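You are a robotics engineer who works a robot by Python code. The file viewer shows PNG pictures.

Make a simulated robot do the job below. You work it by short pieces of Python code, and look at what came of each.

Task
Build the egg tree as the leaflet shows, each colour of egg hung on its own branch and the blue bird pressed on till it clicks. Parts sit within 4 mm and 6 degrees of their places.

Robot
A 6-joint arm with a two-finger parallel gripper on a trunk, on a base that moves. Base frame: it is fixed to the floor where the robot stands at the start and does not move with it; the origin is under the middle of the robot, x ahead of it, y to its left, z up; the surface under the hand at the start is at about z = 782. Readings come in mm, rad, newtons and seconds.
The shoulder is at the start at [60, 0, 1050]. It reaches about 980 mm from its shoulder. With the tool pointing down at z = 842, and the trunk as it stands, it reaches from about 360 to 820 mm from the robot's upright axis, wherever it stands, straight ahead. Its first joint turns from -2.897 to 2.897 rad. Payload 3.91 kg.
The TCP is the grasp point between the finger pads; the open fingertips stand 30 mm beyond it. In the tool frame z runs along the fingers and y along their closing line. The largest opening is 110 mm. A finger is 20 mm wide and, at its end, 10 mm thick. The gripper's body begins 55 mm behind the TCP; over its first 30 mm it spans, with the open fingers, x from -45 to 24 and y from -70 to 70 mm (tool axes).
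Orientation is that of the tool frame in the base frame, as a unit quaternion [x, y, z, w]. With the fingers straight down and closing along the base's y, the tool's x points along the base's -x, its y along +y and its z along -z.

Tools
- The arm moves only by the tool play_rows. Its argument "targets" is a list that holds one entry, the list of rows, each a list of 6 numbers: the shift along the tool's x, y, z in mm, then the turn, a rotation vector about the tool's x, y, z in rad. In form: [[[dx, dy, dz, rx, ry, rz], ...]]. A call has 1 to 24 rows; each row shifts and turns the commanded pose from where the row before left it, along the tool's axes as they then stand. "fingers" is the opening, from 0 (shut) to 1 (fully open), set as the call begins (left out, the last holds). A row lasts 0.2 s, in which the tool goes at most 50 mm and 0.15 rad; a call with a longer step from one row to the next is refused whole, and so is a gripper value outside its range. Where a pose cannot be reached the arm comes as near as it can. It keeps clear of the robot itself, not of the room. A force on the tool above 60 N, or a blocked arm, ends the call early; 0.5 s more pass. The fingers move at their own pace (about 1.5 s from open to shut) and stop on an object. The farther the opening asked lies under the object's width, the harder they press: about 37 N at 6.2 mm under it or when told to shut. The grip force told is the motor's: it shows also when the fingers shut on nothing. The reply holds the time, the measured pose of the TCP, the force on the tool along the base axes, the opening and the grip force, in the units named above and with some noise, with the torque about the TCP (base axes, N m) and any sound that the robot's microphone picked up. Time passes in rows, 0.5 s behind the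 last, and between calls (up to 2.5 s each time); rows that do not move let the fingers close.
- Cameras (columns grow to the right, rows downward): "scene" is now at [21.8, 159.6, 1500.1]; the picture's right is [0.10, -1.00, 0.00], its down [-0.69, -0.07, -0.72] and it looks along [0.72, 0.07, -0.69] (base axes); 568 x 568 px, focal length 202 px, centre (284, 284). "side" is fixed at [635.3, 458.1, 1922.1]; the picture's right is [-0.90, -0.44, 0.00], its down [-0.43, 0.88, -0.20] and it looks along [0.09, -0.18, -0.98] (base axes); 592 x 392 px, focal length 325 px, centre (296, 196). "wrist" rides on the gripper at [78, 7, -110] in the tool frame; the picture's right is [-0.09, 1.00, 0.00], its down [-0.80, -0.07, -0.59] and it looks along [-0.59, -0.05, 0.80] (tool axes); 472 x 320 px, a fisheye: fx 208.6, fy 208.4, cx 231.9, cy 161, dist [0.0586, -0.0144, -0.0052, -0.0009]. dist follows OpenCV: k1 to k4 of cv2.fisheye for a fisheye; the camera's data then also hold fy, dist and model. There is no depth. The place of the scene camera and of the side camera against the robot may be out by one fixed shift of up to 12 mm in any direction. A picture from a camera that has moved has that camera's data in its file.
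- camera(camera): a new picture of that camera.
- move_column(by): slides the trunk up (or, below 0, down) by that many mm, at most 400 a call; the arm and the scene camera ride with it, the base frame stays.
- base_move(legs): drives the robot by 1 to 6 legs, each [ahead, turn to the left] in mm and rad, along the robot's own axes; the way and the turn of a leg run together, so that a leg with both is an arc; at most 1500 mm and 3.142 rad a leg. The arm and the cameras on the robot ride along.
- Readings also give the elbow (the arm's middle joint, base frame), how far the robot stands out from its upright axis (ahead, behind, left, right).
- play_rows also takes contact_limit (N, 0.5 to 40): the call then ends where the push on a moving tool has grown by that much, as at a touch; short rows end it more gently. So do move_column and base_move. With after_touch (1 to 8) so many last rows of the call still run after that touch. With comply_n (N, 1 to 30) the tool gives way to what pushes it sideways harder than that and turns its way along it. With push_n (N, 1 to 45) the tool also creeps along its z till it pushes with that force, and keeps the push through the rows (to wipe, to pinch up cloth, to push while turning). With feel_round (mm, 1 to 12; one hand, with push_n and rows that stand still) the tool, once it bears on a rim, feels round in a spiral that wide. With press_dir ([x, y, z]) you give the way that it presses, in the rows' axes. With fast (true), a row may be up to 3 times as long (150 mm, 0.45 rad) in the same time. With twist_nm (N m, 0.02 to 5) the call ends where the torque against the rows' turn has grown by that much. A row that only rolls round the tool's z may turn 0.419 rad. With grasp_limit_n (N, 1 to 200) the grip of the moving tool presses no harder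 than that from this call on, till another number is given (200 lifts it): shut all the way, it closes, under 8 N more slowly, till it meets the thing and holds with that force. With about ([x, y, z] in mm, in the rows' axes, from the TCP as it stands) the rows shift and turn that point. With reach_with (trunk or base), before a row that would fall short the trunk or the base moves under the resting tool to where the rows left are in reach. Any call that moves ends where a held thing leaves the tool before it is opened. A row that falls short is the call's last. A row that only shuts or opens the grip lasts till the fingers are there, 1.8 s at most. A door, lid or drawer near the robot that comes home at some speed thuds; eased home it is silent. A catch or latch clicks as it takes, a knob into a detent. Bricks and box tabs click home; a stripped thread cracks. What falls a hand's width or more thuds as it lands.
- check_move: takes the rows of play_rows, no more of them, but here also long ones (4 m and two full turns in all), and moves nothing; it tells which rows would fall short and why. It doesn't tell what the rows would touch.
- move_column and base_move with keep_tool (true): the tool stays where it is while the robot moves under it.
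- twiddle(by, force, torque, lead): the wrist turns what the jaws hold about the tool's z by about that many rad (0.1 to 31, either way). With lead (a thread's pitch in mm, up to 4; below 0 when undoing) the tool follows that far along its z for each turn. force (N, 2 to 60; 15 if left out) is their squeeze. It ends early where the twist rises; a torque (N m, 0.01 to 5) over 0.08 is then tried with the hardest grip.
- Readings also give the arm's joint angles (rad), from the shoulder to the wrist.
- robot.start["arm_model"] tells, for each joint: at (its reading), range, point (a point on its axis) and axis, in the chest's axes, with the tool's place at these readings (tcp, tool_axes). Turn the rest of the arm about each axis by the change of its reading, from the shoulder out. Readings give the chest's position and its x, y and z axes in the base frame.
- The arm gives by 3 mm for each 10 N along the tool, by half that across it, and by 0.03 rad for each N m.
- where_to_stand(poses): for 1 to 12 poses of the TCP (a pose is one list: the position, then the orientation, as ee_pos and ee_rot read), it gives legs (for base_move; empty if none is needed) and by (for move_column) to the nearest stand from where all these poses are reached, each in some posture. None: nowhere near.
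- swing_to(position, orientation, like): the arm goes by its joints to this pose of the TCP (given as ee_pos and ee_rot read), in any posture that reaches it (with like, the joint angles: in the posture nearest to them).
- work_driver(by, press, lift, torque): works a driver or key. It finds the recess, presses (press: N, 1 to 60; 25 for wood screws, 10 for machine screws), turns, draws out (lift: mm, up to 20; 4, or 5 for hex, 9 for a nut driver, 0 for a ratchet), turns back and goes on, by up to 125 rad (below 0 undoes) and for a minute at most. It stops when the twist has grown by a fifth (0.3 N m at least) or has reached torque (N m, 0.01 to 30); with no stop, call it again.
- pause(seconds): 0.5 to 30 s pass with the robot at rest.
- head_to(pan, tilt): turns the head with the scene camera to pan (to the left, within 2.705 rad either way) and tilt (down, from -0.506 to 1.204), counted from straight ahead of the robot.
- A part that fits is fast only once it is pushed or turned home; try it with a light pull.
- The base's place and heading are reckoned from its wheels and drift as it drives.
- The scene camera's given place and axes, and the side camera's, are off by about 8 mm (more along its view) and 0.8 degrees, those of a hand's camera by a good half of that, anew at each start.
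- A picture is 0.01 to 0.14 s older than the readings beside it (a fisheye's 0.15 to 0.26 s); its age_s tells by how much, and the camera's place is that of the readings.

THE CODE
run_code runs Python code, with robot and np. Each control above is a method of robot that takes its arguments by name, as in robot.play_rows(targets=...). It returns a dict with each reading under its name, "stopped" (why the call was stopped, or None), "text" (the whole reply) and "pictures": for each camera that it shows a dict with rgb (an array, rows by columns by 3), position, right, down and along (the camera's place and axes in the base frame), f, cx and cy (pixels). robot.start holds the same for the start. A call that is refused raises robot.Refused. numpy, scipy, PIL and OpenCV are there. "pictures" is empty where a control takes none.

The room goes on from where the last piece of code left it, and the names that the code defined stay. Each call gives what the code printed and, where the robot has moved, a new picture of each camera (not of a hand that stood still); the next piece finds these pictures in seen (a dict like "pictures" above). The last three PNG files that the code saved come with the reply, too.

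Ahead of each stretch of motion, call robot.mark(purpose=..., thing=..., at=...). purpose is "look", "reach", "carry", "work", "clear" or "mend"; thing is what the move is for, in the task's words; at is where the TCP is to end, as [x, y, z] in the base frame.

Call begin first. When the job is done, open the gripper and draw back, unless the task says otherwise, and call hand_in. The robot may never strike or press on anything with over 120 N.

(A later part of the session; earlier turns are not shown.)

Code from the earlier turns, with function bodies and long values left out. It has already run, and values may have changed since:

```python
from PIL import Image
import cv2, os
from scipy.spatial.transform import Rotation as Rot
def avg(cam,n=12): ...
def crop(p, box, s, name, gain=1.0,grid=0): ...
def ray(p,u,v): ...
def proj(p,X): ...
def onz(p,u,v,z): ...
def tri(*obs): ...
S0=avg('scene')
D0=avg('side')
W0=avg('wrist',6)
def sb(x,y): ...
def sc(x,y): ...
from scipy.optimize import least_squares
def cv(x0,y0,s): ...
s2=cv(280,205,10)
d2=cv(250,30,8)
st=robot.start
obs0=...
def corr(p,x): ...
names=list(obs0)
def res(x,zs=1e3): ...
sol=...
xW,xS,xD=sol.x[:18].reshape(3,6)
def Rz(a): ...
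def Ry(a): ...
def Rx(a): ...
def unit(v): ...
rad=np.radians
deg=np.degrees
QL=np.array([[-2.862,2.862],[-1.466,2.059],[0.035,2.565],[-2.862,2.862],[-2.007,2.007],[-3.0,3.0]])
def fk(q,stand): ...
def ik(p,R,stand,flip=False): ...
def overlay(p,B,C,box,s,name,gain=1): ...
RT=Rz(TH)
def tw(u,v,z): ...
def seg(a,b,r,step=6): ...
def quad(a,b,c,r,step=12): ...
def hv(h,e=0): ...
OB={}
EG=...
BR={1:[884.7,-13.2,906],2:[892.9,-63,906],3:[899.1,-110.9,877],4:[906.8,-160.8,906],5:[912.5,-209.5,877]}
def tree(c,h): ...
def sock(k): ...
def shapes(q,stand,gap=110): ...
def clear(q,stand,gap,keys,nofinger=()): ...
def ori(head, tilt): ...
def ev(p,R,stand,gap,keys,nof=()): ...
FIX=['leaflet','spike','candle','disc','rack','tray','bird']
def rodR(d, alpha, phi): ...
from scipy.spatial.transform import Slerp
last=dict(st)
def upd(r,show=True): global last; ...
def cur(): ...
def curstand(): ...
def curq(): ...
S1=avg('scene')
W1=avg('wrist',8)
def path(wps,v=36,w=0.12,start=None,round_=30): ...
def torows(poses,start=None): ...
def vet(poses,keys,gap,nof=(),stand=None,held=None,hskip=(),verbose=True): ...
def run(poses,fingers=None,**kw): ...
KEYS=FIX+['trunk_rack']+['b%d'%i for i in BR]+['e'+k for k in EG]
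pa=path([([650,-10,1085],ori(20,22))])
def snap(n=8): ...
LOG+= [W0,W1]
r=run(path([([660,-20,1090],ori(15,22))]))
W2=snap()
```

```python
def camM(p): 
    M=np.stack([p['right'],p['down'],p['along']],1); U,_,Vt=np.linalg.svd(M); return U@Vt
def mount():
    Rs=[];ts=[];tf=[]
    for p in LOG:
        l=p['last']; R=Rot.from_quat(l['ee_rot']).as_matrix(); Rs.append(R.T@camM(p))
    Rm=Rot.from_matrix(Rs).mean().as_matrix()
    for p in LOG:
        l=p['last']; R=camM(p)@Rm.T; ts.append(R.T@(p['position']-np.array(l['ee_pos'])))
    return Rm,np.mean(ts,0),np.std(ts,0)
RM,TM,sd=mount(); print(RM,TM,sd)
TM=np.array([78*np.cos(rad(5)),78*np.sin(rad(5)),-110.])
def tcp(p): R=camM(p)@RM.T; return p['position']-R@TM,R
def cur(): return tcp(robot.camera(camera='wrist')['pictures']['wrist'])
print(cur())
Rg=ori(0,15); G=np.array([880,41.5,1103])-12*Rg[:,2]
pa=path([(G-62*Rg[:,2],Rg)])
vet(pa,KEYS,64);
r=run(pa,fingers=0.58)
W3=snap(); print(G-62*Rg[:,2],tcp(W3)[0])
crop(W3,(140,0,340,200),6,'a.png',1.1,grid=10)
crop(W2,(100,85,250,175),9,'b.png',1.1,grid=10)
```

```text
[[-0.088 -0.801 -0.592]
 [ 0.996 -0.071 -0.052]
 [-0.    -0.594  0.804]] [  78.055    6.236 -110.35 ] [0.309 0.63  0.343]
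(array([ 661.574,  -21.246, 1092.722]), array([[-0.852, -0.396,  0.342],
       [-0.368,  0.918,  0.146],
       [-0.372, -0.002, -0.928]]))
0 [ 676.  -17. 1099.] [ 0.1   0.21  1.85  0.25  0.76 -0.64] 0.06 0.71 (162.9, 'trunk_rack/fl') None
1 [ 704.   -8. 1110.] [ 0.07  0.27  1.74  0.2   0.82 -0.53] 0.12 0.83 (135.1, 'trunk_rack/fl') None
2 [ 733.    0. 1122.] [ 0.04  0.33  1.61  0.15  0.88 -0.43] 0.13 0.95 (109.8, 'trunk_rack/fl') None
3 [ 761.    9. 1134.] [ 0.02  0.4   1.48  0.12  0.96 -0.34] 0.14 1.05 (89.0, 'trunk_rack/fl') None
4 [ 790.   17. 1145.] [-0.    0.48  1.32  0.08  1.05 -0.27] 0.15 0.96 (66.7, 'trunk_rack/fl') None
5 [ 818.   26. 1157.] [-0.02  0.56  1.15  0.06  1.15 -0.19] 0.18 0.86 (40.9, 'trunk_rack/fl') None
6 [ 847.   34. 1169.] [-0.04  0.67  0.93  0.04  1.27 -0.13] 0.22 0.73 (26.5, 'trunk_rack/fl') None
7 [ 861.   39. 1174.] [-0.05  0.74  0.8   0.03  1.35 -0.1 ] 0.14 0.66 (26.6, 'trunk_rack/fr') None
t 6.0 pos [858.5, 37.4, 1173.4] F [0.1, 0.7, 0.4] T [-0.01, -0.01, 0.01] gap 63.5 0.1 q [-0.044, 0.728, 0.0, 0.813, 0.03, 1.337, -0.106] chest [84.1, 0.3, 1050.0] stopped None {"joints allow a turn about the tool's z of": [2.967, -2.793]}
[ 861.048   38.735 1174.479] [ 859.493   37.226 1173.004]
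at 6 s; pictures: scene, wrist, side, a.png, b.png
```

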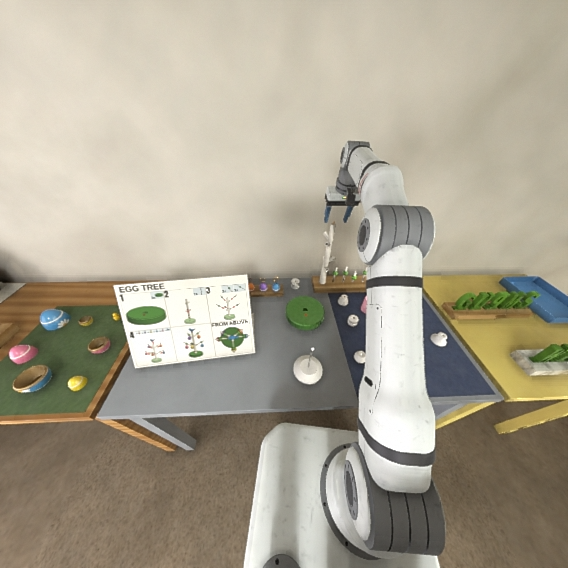

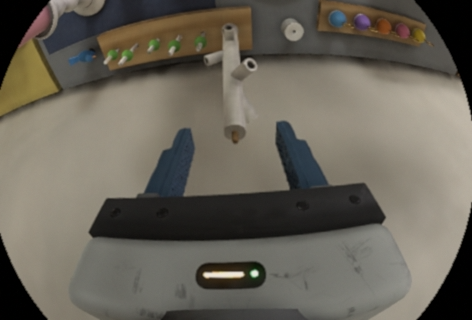

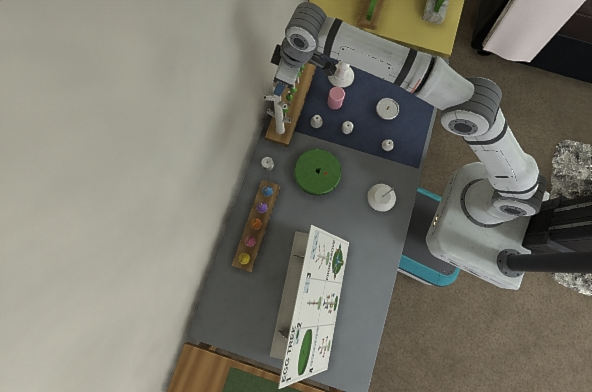

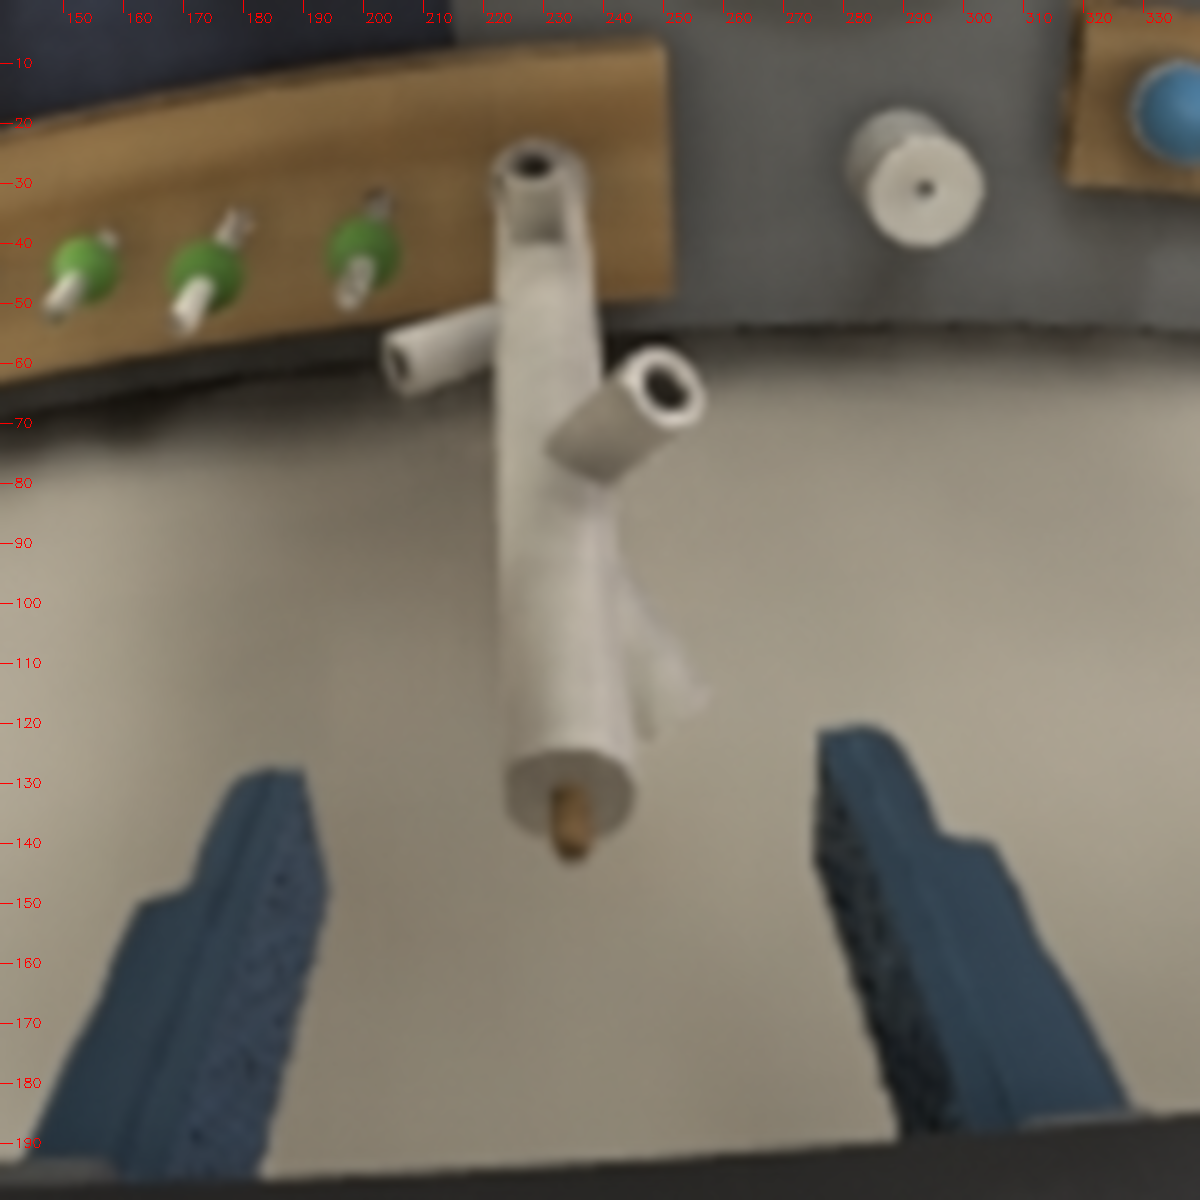

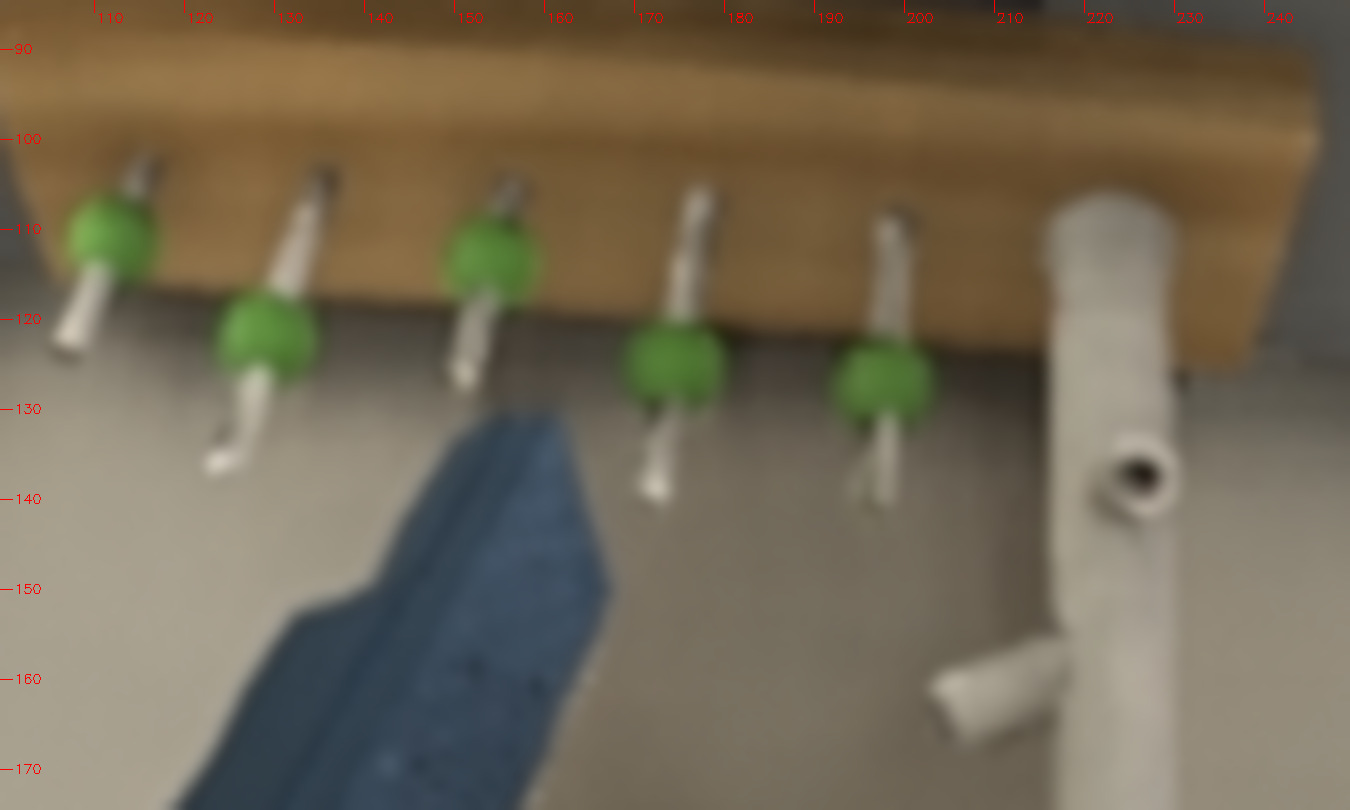

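```python
from scipy.ndimage import map_coordinates, label
from scipy.sparse import lil_matrix
def chan(p,kind):
    a=p['f64']; R_,G_,B_=a[...,0],a[...,1],a[...,2]
    return {'dark':-a.mean(2),'light':a.mean(2),'red':R_-G_,'green':G_-R_,'blue':B_-R_,'warm':R_-B_,'gb':G_-B_}[kind]
def blob(p,uv,kind,r):
    c=chan(p,kind); uv=np.array(uv,float)
    for it in range(3):
        g=np.arange(-r,r+.01,0.125); X,Y=np.meshgrid(g,g); v=map_coordinates(c,[Y+uv[1],X+uv[0]],order=3,mode='nearest'); rr=np.hypot(X,Y)
        bg=np.median(v[(rr>r*0.85)&(rr<=r)]); pk=np.percentile(v[rr<r*0.5],90)
        w=np.clip((v-bg)/(pk-bg)-0.35,0,0.3)*(rr<=r)
        lab,n=label(w>0); k=np.bincount(lab[(rr<r*0.5)&(lab>0)]).argmax(); w=w*(lab==k)
        uv=uv+[(w*X).sum()/w.sum(),(w*Y).sum()/w.sum()]
    return tuple(uv)
V={'W0':(W0,'W',0),'S0':(S0,'S',0),'D':(D0,'D',None),'W1':(W1,'W',1),'S1':(S1,'S',1),'W2':(W2,'W',1),'W3':(W3,'W',1)}
OBS={}
def add(v,n,uv,s=0.4): OBS.setdefault(n,{})[v]=(np.array(uv,float),s)
for n,o in obs0.items():
    for c,uv in o.items(): add({'W':'W0','S':'S0','D':'D'}[c],n,uv,0.5)
PT=dict(zip(names,sol.x[18:].reshape(-1,3)))
FING=[((306,120),(10,55,30)),((160.5,130.5),(10,-55,30)),((303.0,142),(-10,55,30)),((167.3,149.6),(-10,-55,30))]
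c3=cv(140,0,6); FING+=[(c3(818,731),(10,31.8,30)),(c3(303,769),(10,-31.8,30)),(c3(811,855),(-10,31.8,30)),(c3(331,889),(-10,-31.8,30))]
CAM={}; XB={'W':xW.copy(),'S':xS.copy(),'D':xD.copy()}; REF=1
def mkcam(v,x):
    p,t,s=V[v]; q=corr(p,x[t]+(x[v] if t=='W' and v in x else 0))
    if s is not None and s!=REF and ('st%d'%s) in x:
        d=x['st%d'%s]; Rr=Rz(d[2]); q['position']=Rr@q['position']+[d[0],d[1],0]
        for k in('right','down','along'): q[k]=Rr@q[k]
    return q
WT=dict(W0); WT['position']=TM; WT['right'],WT['down'],WT['along']=RM.T
def ba(sp=0.4,sr=0.0012,show=True):
    global XB
    blocks={t:6 for t in 'WSD'}
    for v,(p,t,s) in V.items():
        if t=='W': blocks[v]=6
        if s is not None and s!=REF: blocks['st%d'%s]=3
    ns=[n for n in OBS if len(OBS[n])>1]
    x0={k:XB.get(k,np.zeros(n)) for k,n in blocks.items()}
    for n in ns: blocks['P'+n]=3; x0['P'+n]=tri(*[(mkcam(v,x0),*o[0]) for v,o in OBS[n].items()])[0]
    idx={};i=0
    for k,n in blocks.items(): idx[k]=slice(i,i+n); i+=n
    per={v:[n for n in ns if v in OBS[n]] for v in V}
    UV={v:np.array([OBS[n][v][0] for n in per[v]]) for v in V}; SG={v:np.array([OBS[n][v][1] for n in per[v]])[:,None] for v in V}
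    def f(z):
        x={k:z[s] for k,s in idx.items()}; r=[]
        for v in V:
            if per[v]: r.append(((np.atleast_2d(proj(mkcam(v,x),[x['P'+n] for n in per[v]]))-UV[v])/SG[v]).ravel())
            if V[v][1]=='W': r+=[x[v][:3]/sp,x[v][3:]/sr]
        r=[np.sign(a)*np.sqrt(8*(np.sqrt(1+a*a/4)-1)) for a in r]
        e=proj(corr(WT,x['W']),[b for a,b in FING])-[a for a,b in FING]
        r.append((e/[0.7,2.0]).ravel())
        r+=[x['W'][:3]/3,x['W'][3:]/0.007,x['S'][:3]/10,x['S'][3:]/0.012,x['D'][:3]/10,x['D'][3:]/0.012]
        r+=[x[k]/[4,4,0.01] for k in x if k.startswith('st')]
        return np.concatenate(r)
    s=least_squares(f,np.concatenate([x0[k] for k in blocks]),x_scale='jac',max_nfev=25)
    XB={k:s.x[i] for k,i in idx.items()}
    for v in V: CAM[v]=mkcam(v,XB)
    for n in ns: PT[n]=XB['P'+n]
    print('cost',round(s.cost,1),'n',len(s.fun)-len(s.x),'W',XB['W'],{k:XB[k] for k in XB if k.startswith('st')})
    for n in ns:
        e={v:round(float(np.linalg.norm(proj(CAM[v],PT[n])-o[0])),1) for v,o in OBS[n].items()}
        if show is True or (show and n in show) or max(e.values())>1.5: print(n,PT[n].round(1),e)
KIND={'v1':('dark',3),'v2':('dark',3),'v3':('dark',3),'pin':('warm',5),'hole':('dark',8),'dot':('red',5)}
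for v,ns in (('W1',['v1','pin','hole','dot']),('W2',['v2','v3','hole','dot'])):
    for n in ns:
        g=proj(mkcam(v,XB),PT[n]); b=blob(V[v][0],g,*KIND[n]); print(v,n,g,np.array(b)); add(v,n,b,0.3)
c2=cv(100,85,9); c2a=cv(100,20,4); cs1=cv(282,215,10)
for n,xy in {'b1':(884,385),'b2':(676,367),'b3':(490,262),'b4':(268,341),'b5':(113,240),'ln':(1141,475),'lf':(948,712)}.items(): add('W2',n,c2(*xy))
for n,xy in {'gob':(708,402),'candle':(114,133),'ep':(944,398),'eo':(1012,413),'ek':(1073,427),'ey':(1126,440)}.items(): add('W2',n,c2a(*xy),0.6 if n[0]=='e' else 0.3)
for n,xy in {'b1':(363,252),'b2':(206,275),'b3':(86,268),'ln':(533,166),'lf':(397,363),'un':(665,387),'gob':(925,188),'toppin':(571,848),'ttop':(570,795)}.items(): add('W3',n,c3(*xy))
for n,xy in {'hole':(233,946),'dot':(238,998),'v3':(627,817),'v2':(720,1028),'gob':(136,662),'un':(447,289),'ln':(451,545),'toppin':(519,67),'b1':(533,583),'b2':(632,581),'b3':(723,622),'b4':(838,578),'b5':(921,621)}.items(): add('S1',n,cs1(*xy),0.5)
for n,xy in {'un':(281,610),'uf':(119,538),'ln':(315,720),'gob':(138,1058),'ttop':(211,432)}.items(): add('D',n,d2(*xy),0.5)
add('S0','un',s2(456,287),0.5)
ba()
print(proj(corr(WT,XB['W']),[b for a,b in FING])-[a for a,b in FING])
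```

```text
W1 v1 [340.486  79.529] [339.505  80.649]
W1 pin [267.987 112.159] [267.702 113.047]
W1 hole [397.78  158.974] [396.427 159.425]
W1 dot [400.565 149.436] [399.239 149.764]
W2 v2 [187.789   3.817] [188.762   5.754]
W2 v3 [190.007  66.736] [190.248  68.147]
W2 hole [295.327  51.274] [294.855  52.878]
W2 dot [301.387  38.216] [300.693  39.749]
cost 20.9 n 137 W [-2.128 -0.292  1.741  0.003  0.006  0.   ] {'st0': array([ 1.295,  1.47 , -0.003])}
matNL [362.9 -58.  778. ] {'W0': 0.1, 'S0': 0.3, 'D': 0.1}
matNR [ 429.1 -522.5  770.3] {'W0': 0.1, 'D': 0.2}
matFR [ 910.  -449.8  774.7] {'S0': 0.1, 'D': 0.1}
v1 [504.3 -84.8 815. ] {'W0': 0.5, 'S0': 0.4, 'D': 0.3, 'W1': 0.1}
v2 [668.4 -81.2 816. ] {'W0': 0.3, 'S0': 0.2, 'D': 0.2, 'W2': 0.1, 'S1': 0.1}
v3 [782.3 -53.5 823.1] {'S0': 0.0, 'D': 0.2, 'W2': 0.0, 'S1': 0.2}
v4 [ 621.2 -420.7  810.9] {'W0': 0.1, 'D': 0.1}
pin [ 562.7 -213.5  812.1] {'W0': 0.4, 'S0': 0.2, 'D': 0.1, 'W1': 0.1}
hole [694.5 123.3 811.4] {'W0': 0.1, 'S0': 0.2, 'D': 0.2, 'W1': 0.2, 'W2': 0.2, 'S1': 0.1}
dot [665.7 119.9 811.1] {'W0': 0.2, 'S0': 0.3, 'D': 0.2, 'W1': 0.1, 'W2': 0.0, 'S1': 0.1}
spb [446.3 106.2 799.8] {'W0': 0.1, 'S0': 0.3, 'D': 0.2}
spt [445.7 103.6 926.2] {'W0': 0.2, 'S0': 0.1, 'D': 0.3}
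eb [824.3 268.9 812.7] {'W0': 0.3, 'S0': 0.1, 'D': 0.3}
ep [815.  329.8 813. ] {'W0': 0.3, 'S0': 0.2, 'D': 0.2, 'W2': 0.4}
eo [806.  390.9 813.2] {'W0': 0.2, 'D': 0.0, 'W2': 0.2}
ek [797.2 452.2 813.6] {'W0': 0.3, 'D': 0.1, 'W2': 0.2}
ey [788.  513.  814.7] {'W0': 0.5, 'D': 0.1, 'W2': 0.4}
toppin [ 886.2   41.4 1131.7] {'S0': 0.3, 'D': 0.7, 'W3': 0.1, 'S1': 0.1}
b2 [899.2 -61.4 868.9] {'S0': 0.2, 'D': 0.3, 'W2': 0.0, 'W3': 0.1, 'S1': 0.5}
b3 [ 905.8 -110.6  839.1] {'S0': 0.1, 'D': 0.1, 'W2': 0.4, 'W3': 0.4, 'S1': 0.2}
b4 [ 912.6 -160.   869. ] {'S0': 0.2, 'D': 0.3, 'W2': 0.2, 'S1': 0.4}
b5 [ 918.2 -209.4  839.7] {'S0': 0.1, 'D': 0.4, 'W2': 0.2, 'S1': 0.1}
candle [ 754.3 -163.6  851.7] {'S0': 0.4, 'D': 0.4, 'W2': 0.1}
b1 [892.3 -12.1 868.9] {'W2': 0.2, 'W3': 0.1, 'S1': 0.4}
ln [849.4  37.  918.9] {'W2': 0.1, 'W3': 0.1, 'S1': 0.2, 'D': 0.2}
lf [890.4   5.4 958.3] {'W2': 0.4, 'W3': 0.3}
gob [870.8 176.  815.5] {'W2': 0.0, 'W3': 0.2, 'S1': 0.2, 'D': 0.4}
un [ 851.6   58.2 1051.3] {'W3': 0.0, 'S1': 0.2, 'D': 0.1, 'S0': 0.2}
ttop [ 884.8   41.4 1122.1] {'W3': 0.0, 'D': 0.2}
[[-0.395 -1.197]
 [ 0.426 -0.416]
 [ 0.135 -0.458]
 [-0.012  2.003]
 [-0.372 -1.016]
 [-0.074 -0.657]
 [ 0.143  1.353]
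 [ 0.039  1.627]]
at 6 s; pictures: none, as the robot has not moved
```

```python
import inspect
LEVEL=[(['matNL','matNR','matFR'],0.5),(['eb','ep','eo','ek','ey'],0.5),(['b1','b2','b4'],0.3),(['b3','b5'],0.3),(['hole','dot'],0.4)]
EXTRA=[]
def ba(sp=0.4,sr=0.0012,show=True):
    global XB
    blocks={t:6 for t in 'WSD'}
    for v,(p,t,s) in V.items():
        if t=='W': blocks[v]=6
        if s is not None and s!=REF: blocks['st%d'%s]=3
    ns=[n for n in OBS if len(OBS[n])>1]
    x0={k:XB.get(k,np.zeros(n)) for k,n in blocks.items()}
    for n in ns: blocks['P'+n]=3; x0['P'+n]=tri(*[(mkcam(v,x0),*o[0]) for v,o in OBS[n].items()])[0]
    idx={};i=0
    for k,n in blocks.items(): idx[k]=slice(i,i+n); i+=n
    per={v:[n for n in ns if v in OBS[n]] for v in V}
    UV={v:np.array([OBS[n][v][0] for n in per[v]]) for v in V}; SG={v:np.array([OBS[n][v][1] for n in per[v]])[:,None] for v in V}
    cache={}
    def f(z):
        x={k:z[s] for k,s in idx.items()}; r=[]
        for v in V:
            if per[v]:
                key=(v,x[V[v][1]].tobytes(),x[v].tobytes() if v in x else 0,x.get('st%s'%V[v][2],z[:0]).tobytes())
                if key not in cache: cache[key]=mkcam(v,x)
                r.append(((np.atleast_2d(proj(cache[key],[x['P'+n] for n in per[v]]))-UV[v])/SG[v]).ravel())
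            if V[v][1]=='W': r+=[x[v][:3]/sp,x[v][3:]/sr]
        a=np.concatenate(r); r=[a*np.sqrt(2/(1+np.sqrt(1+a*a/4)))]
        e=proj(corr(WT,x['W']),[b for a,b in FING])-[a for a,b in FING]
        r.append((e/[0.5,2.0]).ravel())
        r+=[x['W'][:3]/3,x['W'][3:]/0.007,x['S'][:3]/10,x['S'][3:]/0.012,x['D'][:3]/10,x['D'][3:]/0.012]
        r+=[x[k]/[4,4,0.01] for k in x if k.startswith('st')]
        for g,sg in LEVEL:
            zz=np.array([x['P'+n][2] for n in g]); r.append((zz-zz.mean())/sg)
        for fn in EXTRA: r.append(np.atleast_1d(fn(x)))
        return np.concatenate(r)
    s=least_squares(f,np.concatenate([x0[k] for k in blocks]),x_scale='jac',max_nfev=20,ftol=1e-5)
    XB={k:s.x[i] for k,i in idx.items()}
    for v in V: CAM[v]=mkcam(v,XB)
    for n in ns: PT[n]=XB['P'+n]
    sd=np.sqrt(np.diag(np.linalg.inv(s.jac.T@s.jac)))
    print('cost',round(s.cost,1),'n',len(s.fun)-len(s.x),'W',XB['W'][:3],XB['W'][3:]*1e3,'sd',sd[:3],sd[3:6]*1e3,{k:XB[k] for k in XB if k.startswith('st')})
    for n in ns:
        e={v:round(float(np.linalg.norm(proj(CAM[v],PT[n])-o[0])),1) for v,o in OBS[n].items()}
        if show is True or (show and n in show) or max(e.values())>1.5: print(n,PT[n].round(1),'sd',sd[idx['P'+n]].round(1),e)
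add('W3','tbase',c3(540,185),0.5); add('W2','tbase',c2(1110,240),0.7)
EXTRA.append(lambda x:(x['Ptbase'][:2]-x['Pttop'][:2])/1.5)
EXTRA.append(lambda x:(x['Ptoppin'][:2]-x['Pttop'][:2])/0.3)
EXTRA.append(lambda x:(x['PmatNL'][2]-782)/4)
ba(show=['matNL','hole','dot','ttop','tbase','toppin','un','ln','lf','b1','b2','b3'])
print(onz(CAM['W3'],*c3(492,185),PT['tbase'][2]),onz(CAM['W3'],*c3(588,182),PT['tbase'][2]),onz(CAM['W3'],*c3(505,797),PT['ttop'][2]),onz(CAM['W3'],*c3(635,793),PT['ttop'][2]))
```

```text
cost 23.5 n 158 W [-1.927 -0.337  1.801] [ 2.571  5.156 -0.992] sd [0.447 0.721 0.498] [3.265 2.448 1.882] {'st0': array([ 1.537,  1.264, -0.002])}
matNL [363.1 -58.6 778.1] sd [1.3 1.5 2. ] {'W0': 0.2, 'S0': 0.3, 'D': 0.1}
hole [694.7 123.  811. ] sd [1.3 1.  1.7] {'W0': 0.2, 'S0': 0.2, 'D': 0.3, 'W1': 0.2, 'W2': 0.1, 'S1': 0.1}
dot [665.8 119.4 811. ] sd [1.2 1.  1.6] {'W0': 0.2, 'S0': 0.4, 'D': 0.1, 'W1': 0.2, 'W2': 0.0, 'S1': 0.1}
toppin [ 885.9   41.4 1132. ] sd [1.6 0.5 1.5] {'S0': 0.3, 'D': 0.7, 'W3': 0.2, 'S1': 0.1}
b2 [899.3 -61.8 869.2] sd [1.5 1.  1.6] {'S0': 0.2, 'D': 0.3, 'W2': 0.0, 'W3': 0.1, 'S1': 0.5}
b3 [ 905.7 -110.9  839.8] sd [1.7 1.2 2. ] {'S0': 0.1, 'D': 0.2, 'W2': 0.4, 'W3': 0.4, 'S1': 0.2}
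b1 [892.4 -12.5 869.2] sd [1.5 1.  1.7] {'W2': 0.2, 'W3': 0.1, 'S1': 0.4}
ln [849.6  36.6 918.9] sd [1.3 0.8 1.6] {'W2': 0.0, 'W3': 0.1, 'S1': 0.2, 'D': 0.2}
lf [890.6   5.2 958.4] sd [1.4 0.8 1.7] {'W2': 0.4, 'W3': 0.3}
un [ 851.7   58.1 1051.2] sd [1.3 0.7 2.1] {'W3': 0.1, 'S1': 0.2, 'D': 0.2, 'S0': 0.3}
ttop [ 885.8   41.4 1121.1] sd [1.6 0.5 1.6] {'W3': 0.1, 'D': 0.3}
tbase [885.7  42.1 811.5] sd [1.8 1.1 3.6] {'W3': 0.3, 'W2': 0.2}
[886.219  26.286 811.522] [883.288  58.929 811.522] [ 886.58    31.761 1121.062] [ 884.911   51.161 1121.062]
at 6 s; pictures: none, as the robot has not moved
```

```python
G=np.array([885.8,41.5,1105])-12*Rg[:,2]
robot.mark(purpose='reach',thing='trunk of the egg tree',at=[float(v) for v in G])
r=run(path([(G,Rg)],v=18),fingers=0.36)
W4=snap(); print(G,tcp(W4)[0],Rot.from_matrix(Rg.T@tcp(W4)[1]).as_rotvec())
crop(W4,(150,0,330,200),6,'a.png',1.1,grid=10)
```

```text
t 7.6 pos [880.1, 45.0, 1117.3] F [0.1, 1.0, -0.2] T [0.0, 0.0, -0.02] gap 39.5 0.0 q [-0.054, 0.801, 0.0, 0.834, 0.026, 1.244, -0.091] chest [84.2, 0.3, 1050.0] stopped None {"joints allow a turn about the tool's z of": [2.967, -2.793]}
[ 882.727   41.052 1116.591] [ 881.58    44.163 1116.495] [-0.001 -0.001  0.007]
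at 8 s; pictures: scene, wrist, side, a.png
```

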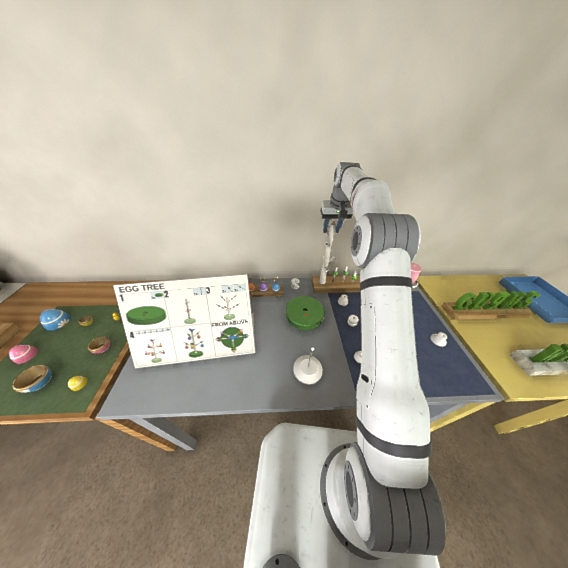

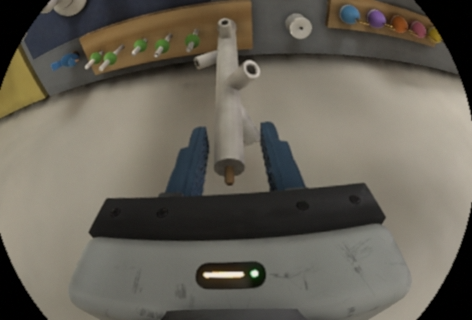

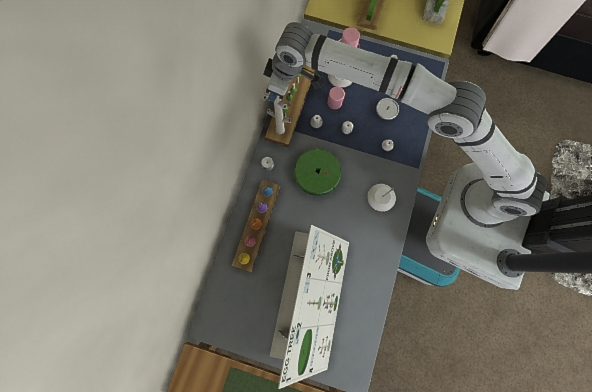

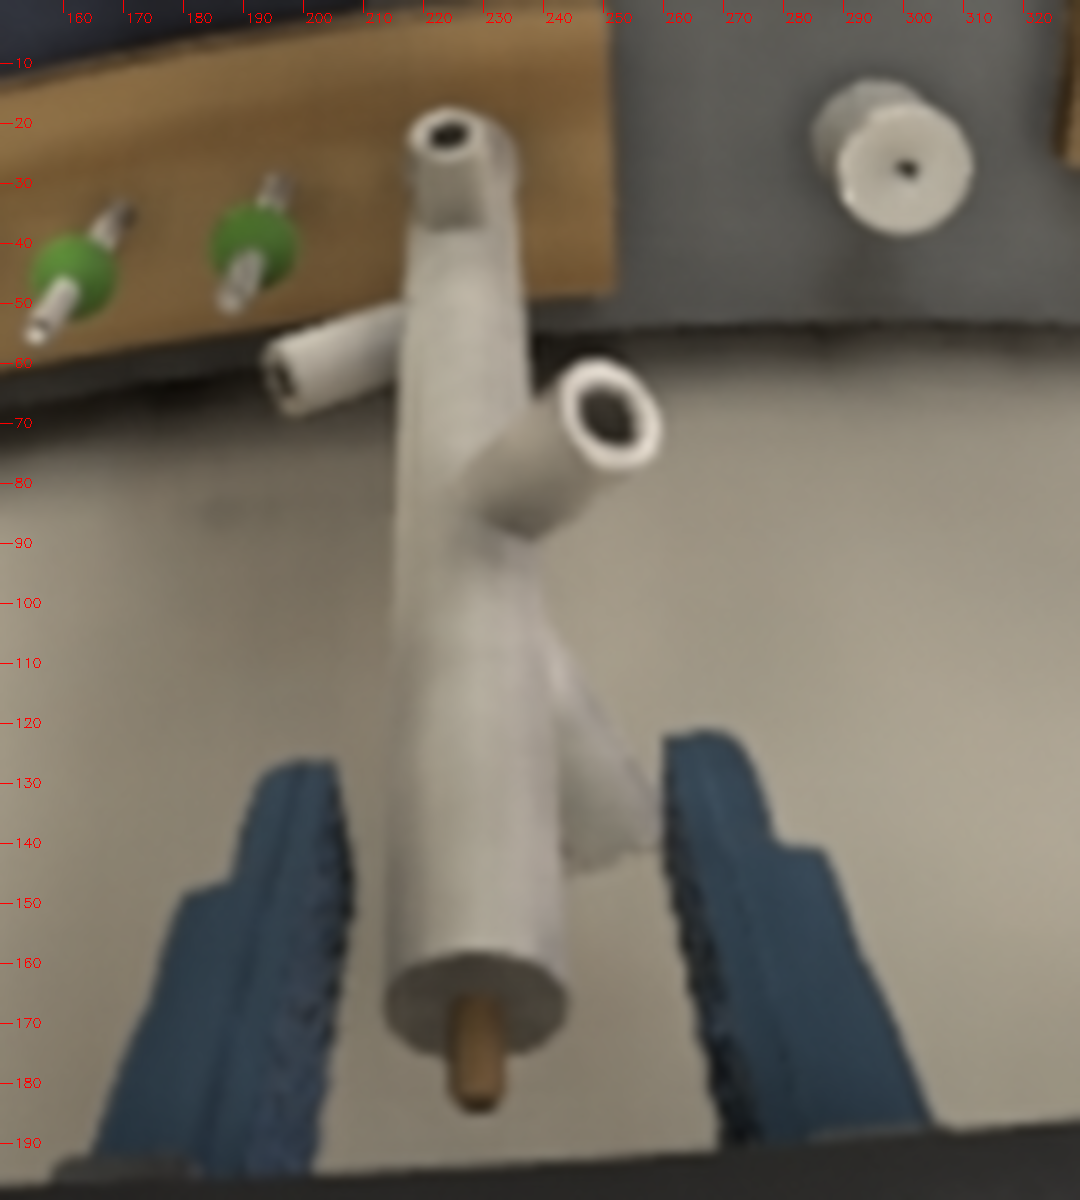

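```python
V['W4']=(W4,'W',1); c4=cv(150,0,6)
for n,xy in {'b1':(254,247),'b2':(73,277),'lf':(283,378),'toppin':(478,1094),'ttop':(477,1004)}.items(): add('W4',n,c4(*xy))
add('W4','tbase',c4(463,165),0.7)
KIND.update({'ln':('dark',4.5),'un':('dark',7),'gob':('dark',4)})
for v in('W3','W4'):
    for n in('ln','un','gob'):
        k,rr=KIND[n]; g=proj(mkcam(v,XB),PT[n]); b=blob(V[v][0],g,k,rr*(0.8 if v=='W3' else 1)); print(v,n,g,np.array(b)); add(v,n,b,0.25)
FING+=[(c4(664,735),(10,19.8,30)),(c4(335,761),(10,-19.8,30))]
ba(show=['matNL','hole','dot','ttop','tbase','toppin','un','ln','lf','b1','b2','b3'])
def tcpc(v):
    q=CAM[v]; T=corr(WT,XB['W']); R=camM(q)@camM(T).T; return q['position']-R@T['position'],R
p,R=tcpc('W4'); print('in tool',{n:(R.T@(PT[n]-p)).round(1) for n in('ttop','tbase')})
for n in('ln','lf','un'):
    d=PT[n]-(PT['ttop']+PT['tbase'])/2; print(n,np.hypot(*d[:2]),deg(np.arctan2(d[1],d[0])))
d=PT['dot']-PT['hole']; print(deg(np.arctan2(d[1],d[0])))
def rect(p,c,ex,ey,hw,hh,s,gain=1):
    X,Y=np.meshgrid((np.arange(int(2*hw*s))+.5)/s-hw,(np.arange(int(2*hh*s))+.5)/s-hh)
    uv=proj(p,np.array(c)+X.reshape(-1,1)*np.array(ex)+Y.reshape(-1,1)*np.array(ey)).reshape(*X.shape,2).astype(np.float32)
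    return np.ascontiguousarray(np.clip(cv2.remap(p['f64'].astype(np.float32),uv[...,0],uv[...,1],cv2.INTER_LANCZOS4)*gain,0,255).astype(np.uint8))
ims=[rect(CAM[v],PT['hole'],-RT[:,1],-RT[:,0],40,40,5,1.4) for v in('W2','W1','D')]
for a in ims: cv2.line(a,(200,0),(200,400),(255,255,255),1)
Image.fromarray(np.hstack(ims)).save('a.png')
```

```text
W3 ln [228.313  27.243] [228.378  27.158]
W3 un [250.355  64.055] [250.384  64.485]
W3 gob [293.661  30.978] [293.61   30.931]
W4 ln [224.025  22.464] [224.31   22.206]
W4 un [251.416  68.562] [250.898  69.014]
W4 gob [300.548  27.779] [300.712  27.611]
cost 26.7 n 180 W [-1.93  -0.591  1.938] [ 1.856  4.983 -1.286] sd [0.405 0.649 0.482] [2.962 2.248 1.816] {'st0': array([ 1.549,  1.331, -0.003])}
matNL [363.2 -58.8 778. ] sd [1.3 1.4 1.9] {'W0': 0.2, 'S0': 0.3, 'D': 0.1}
hole [694.9 122.9 810.8] sd [1.2 1.  1.6] {'W0': 0.2, 'S0': 0.2, 'D': 0.3, 'W1': 0.2, 'W2': 0.1, 'S1': 0.1}
dot [666.  119.3 810.8] sd [1.1 1.  1.6] {'W0': 0.2, 'S0': 0.4, 'D': 0.1, 'W1': 0.2, 'W2': 0.0, 'S1': 0.1}
toppin [ 886.2   41.2 1131.5] sd [1.3 0.4 1. ] {'S0': 0.4, 'D': 0.7, 'W3': 0.1, 'S1': 0.1, 'W4': 0.1}
b2 [899.4 -62.  869.1] sd [1.2 0.9 1.5] {'S0': 0.2, 'D': 0.3, 'W2': 0.1, 'W3': 0.1, 'S1': 0.5, 'W4': 0.1}
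b3 [ 905.7 -110.9  839.7] sd [1.5 1.1 1.9] {'S0': 0.1, 'D': 0.2, 'W2': 0.4, 'W3': 0.4, 'S1': 0.2}
b1 [892.6 -12.5 869.1] sd [1.2 0.8 1.5] {'W2': 0.2, 'W3': 0.1, 'S1': 0.4, 'W4': 0.1}
ln [849.5  36.8 918.8] sd [0.9 0.6 1.5] {'W2': 0.1, 'W3': 0.1, 'S1': 0.2, 'D': 0.3, 'W4': 0.1}
lf [890.6   5.  958.4] sd [1.1 0.6 1.6] {'W2': 0.5, 'W3': 0.3, 'W4': 0.1}
un [ 852.4   57.9 1050.8] sd [1.1 0.5 2. ] {'W3': 0.1, 'S1': 0.2, 'D': 0.0, 'S0': 0.3, 'W4': 0.1}
ttop [ 886.1   41.3 1120.2] sd [1.3 0.4 1.1] {'W3': 0.2, 'D': 0.3, 'W4': 0.1}
tbase [885.7  42.1 811.3] sd [1.5 0.9 3.4] {'W3': 0.2, 'W2': 0.3, 'W4': 0.3}
in tool {'ttop': array([-4.8, -3.6, -2.5]), 'tbase': array([ 75.7,  -3.5, 295.8])}
ln 36.70358792639696 -172.32101114458897
lf 37.01650120945576 -82.77152253201977
un 37.230428900114916 154.18621638072645
-172.82444667842432
at 8 s; pictures: a.png
```

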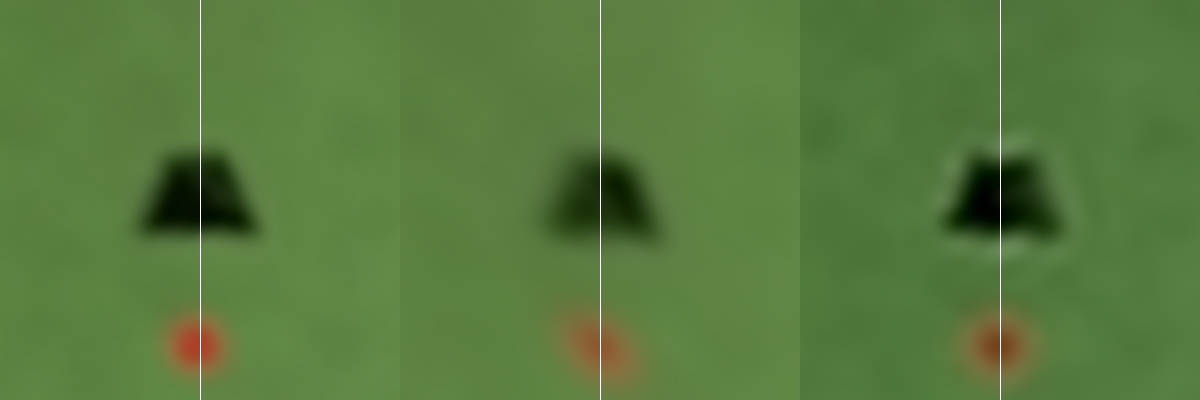

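```python
p0,R0=cur()
r=upd(robot.play_rows(targets=[[[-0.5,-3.4,0,0,0,0],[0]*6,[0]*6,[0]*6]],fingers=0.0))
W5=snap(); p1,R1=tcp(W5); print(R0.T@(p1-p0),Rot.from_matrix(R0.T@R1).as_rotvec()*1e3)
crop(W5,(150,0,330,200),6,'a.png',1.1,grid=10)
```

```text
t 8.5 pos [882.2, 41.2, 1116.5] F [0.5, -0.2, 0.8] T [-0.03, 0.01, 0.01] gap 19.9 37.5 q [-0.049, 0.805, 0.0, 0.827, 0.026, 1.25, -0.096] chest [84.1, 0.2, 1050.1] stopped None {'mean force': [-0.27, -0.24, 1.55], "joints allow a turn about the tool's z of": [2.967, -2.793]}
[-0.386 -2.295 -0.742] [ 0.374 -0.029 -2.44 ]
at 9 s; pictures: scene, wrist, side, a.png
```

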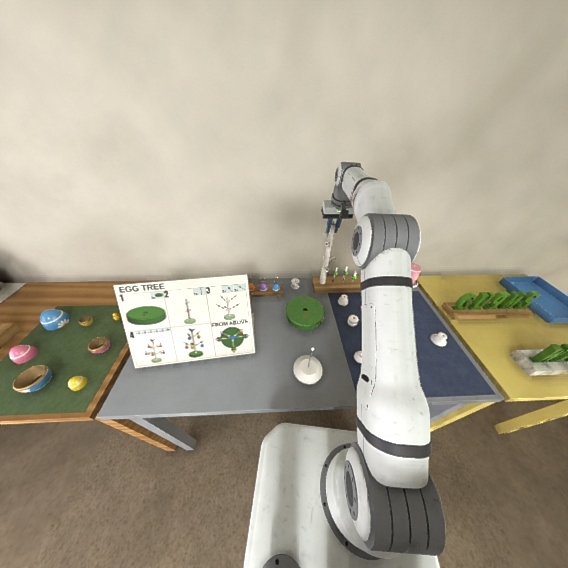

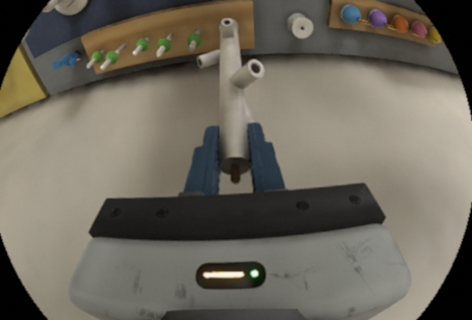

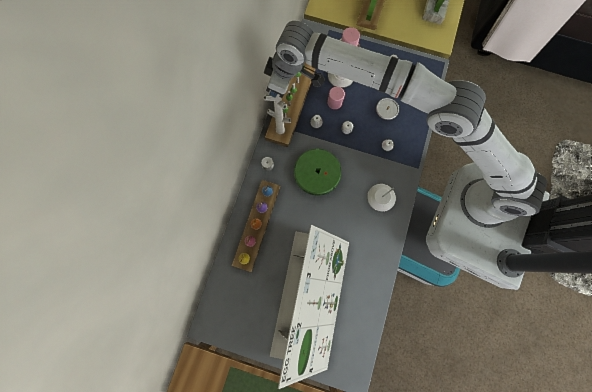

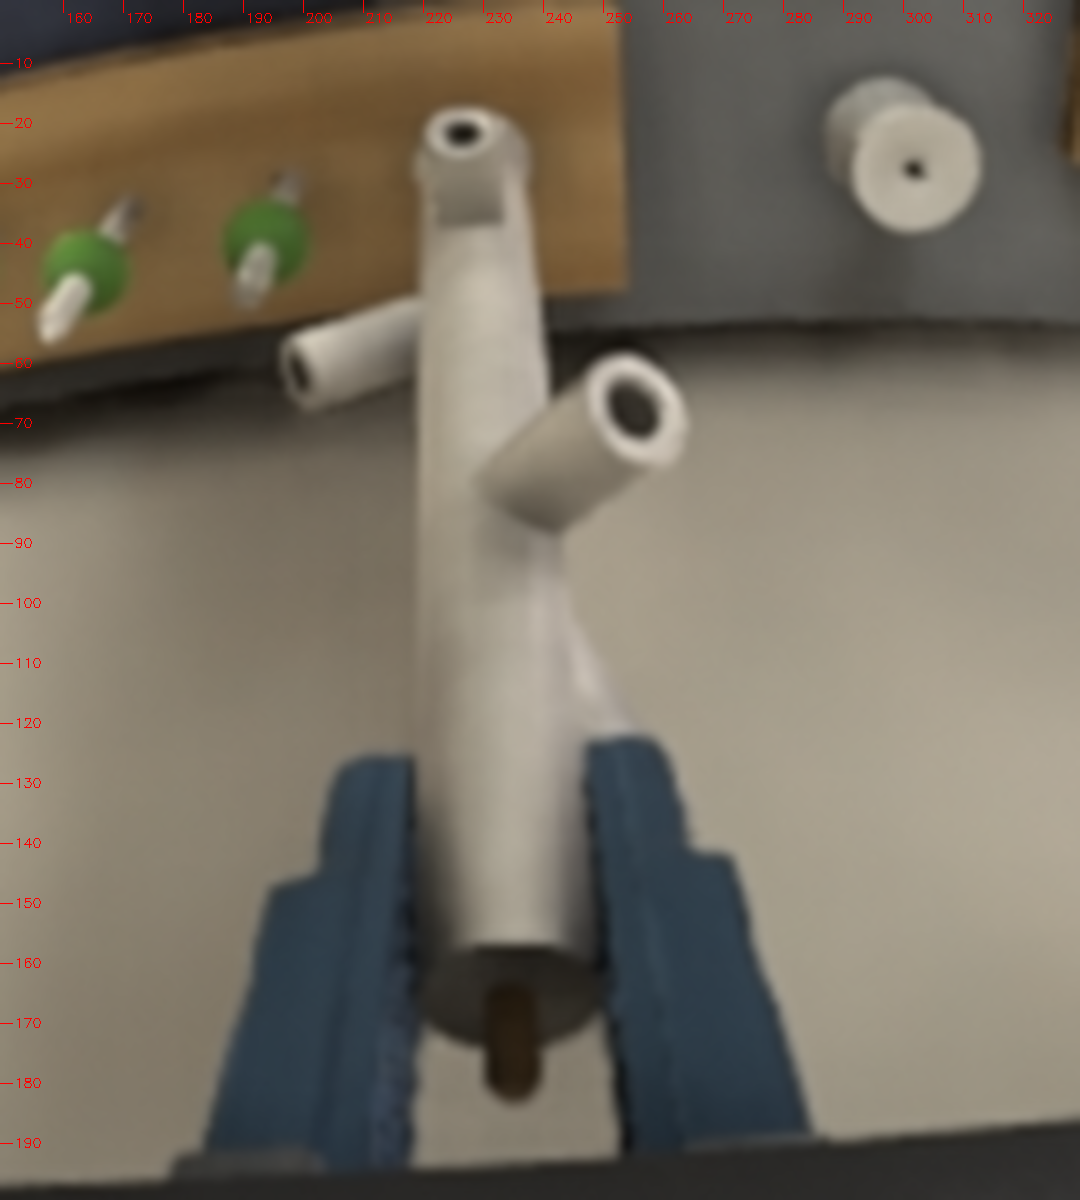

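```python
robot.mark(purpose='carry',thing='trunk of the egg tree',at=[695,127,1117])
p1,R1=cur(); GR=(p1.copy(),R1.copy())
r=run(path([(p1+[0,0,58],R1)],v=13))
W6=snap(); S6=avg('scene',6); print(tcp(W6)[0]-p1)
crop(W6,(150,0,330,200),6,'a.png',1.1,grid=10); crop(S6,(282,200,392,335),8,'b.png',grid=10)
for n in('ln','un'): print(n,np.array(blob(W5,OBS[n]['W4'][0]+[3,0],*KIND[n])),np.array(blob(W6,OBS[n]['W4'][0]+[3,0],*KIND[n])))
```

```text
t 10.2 pos [882.4, 39.9, 1175.3] F [-0.1, -0.7, -0.5] T [0.0, -0.01, 0.02] gap 19.1 37.6 q [-0.047, 0.853, 0.0, 0.579, 0.026, 1.449, -0.093] chest [84.4, 0.3, 1050.0] stopped None {"joints allow a turn about the tool's z of": [2.967, -2.793]}
[ 1.348 -2.487 57.449]
ln [226.621  21.867] [225.87   27.085]
un [255.03   67.758] [244.927  68.362]
at 10 s; pictures: scene, wrist, side, a.png, b.png
```

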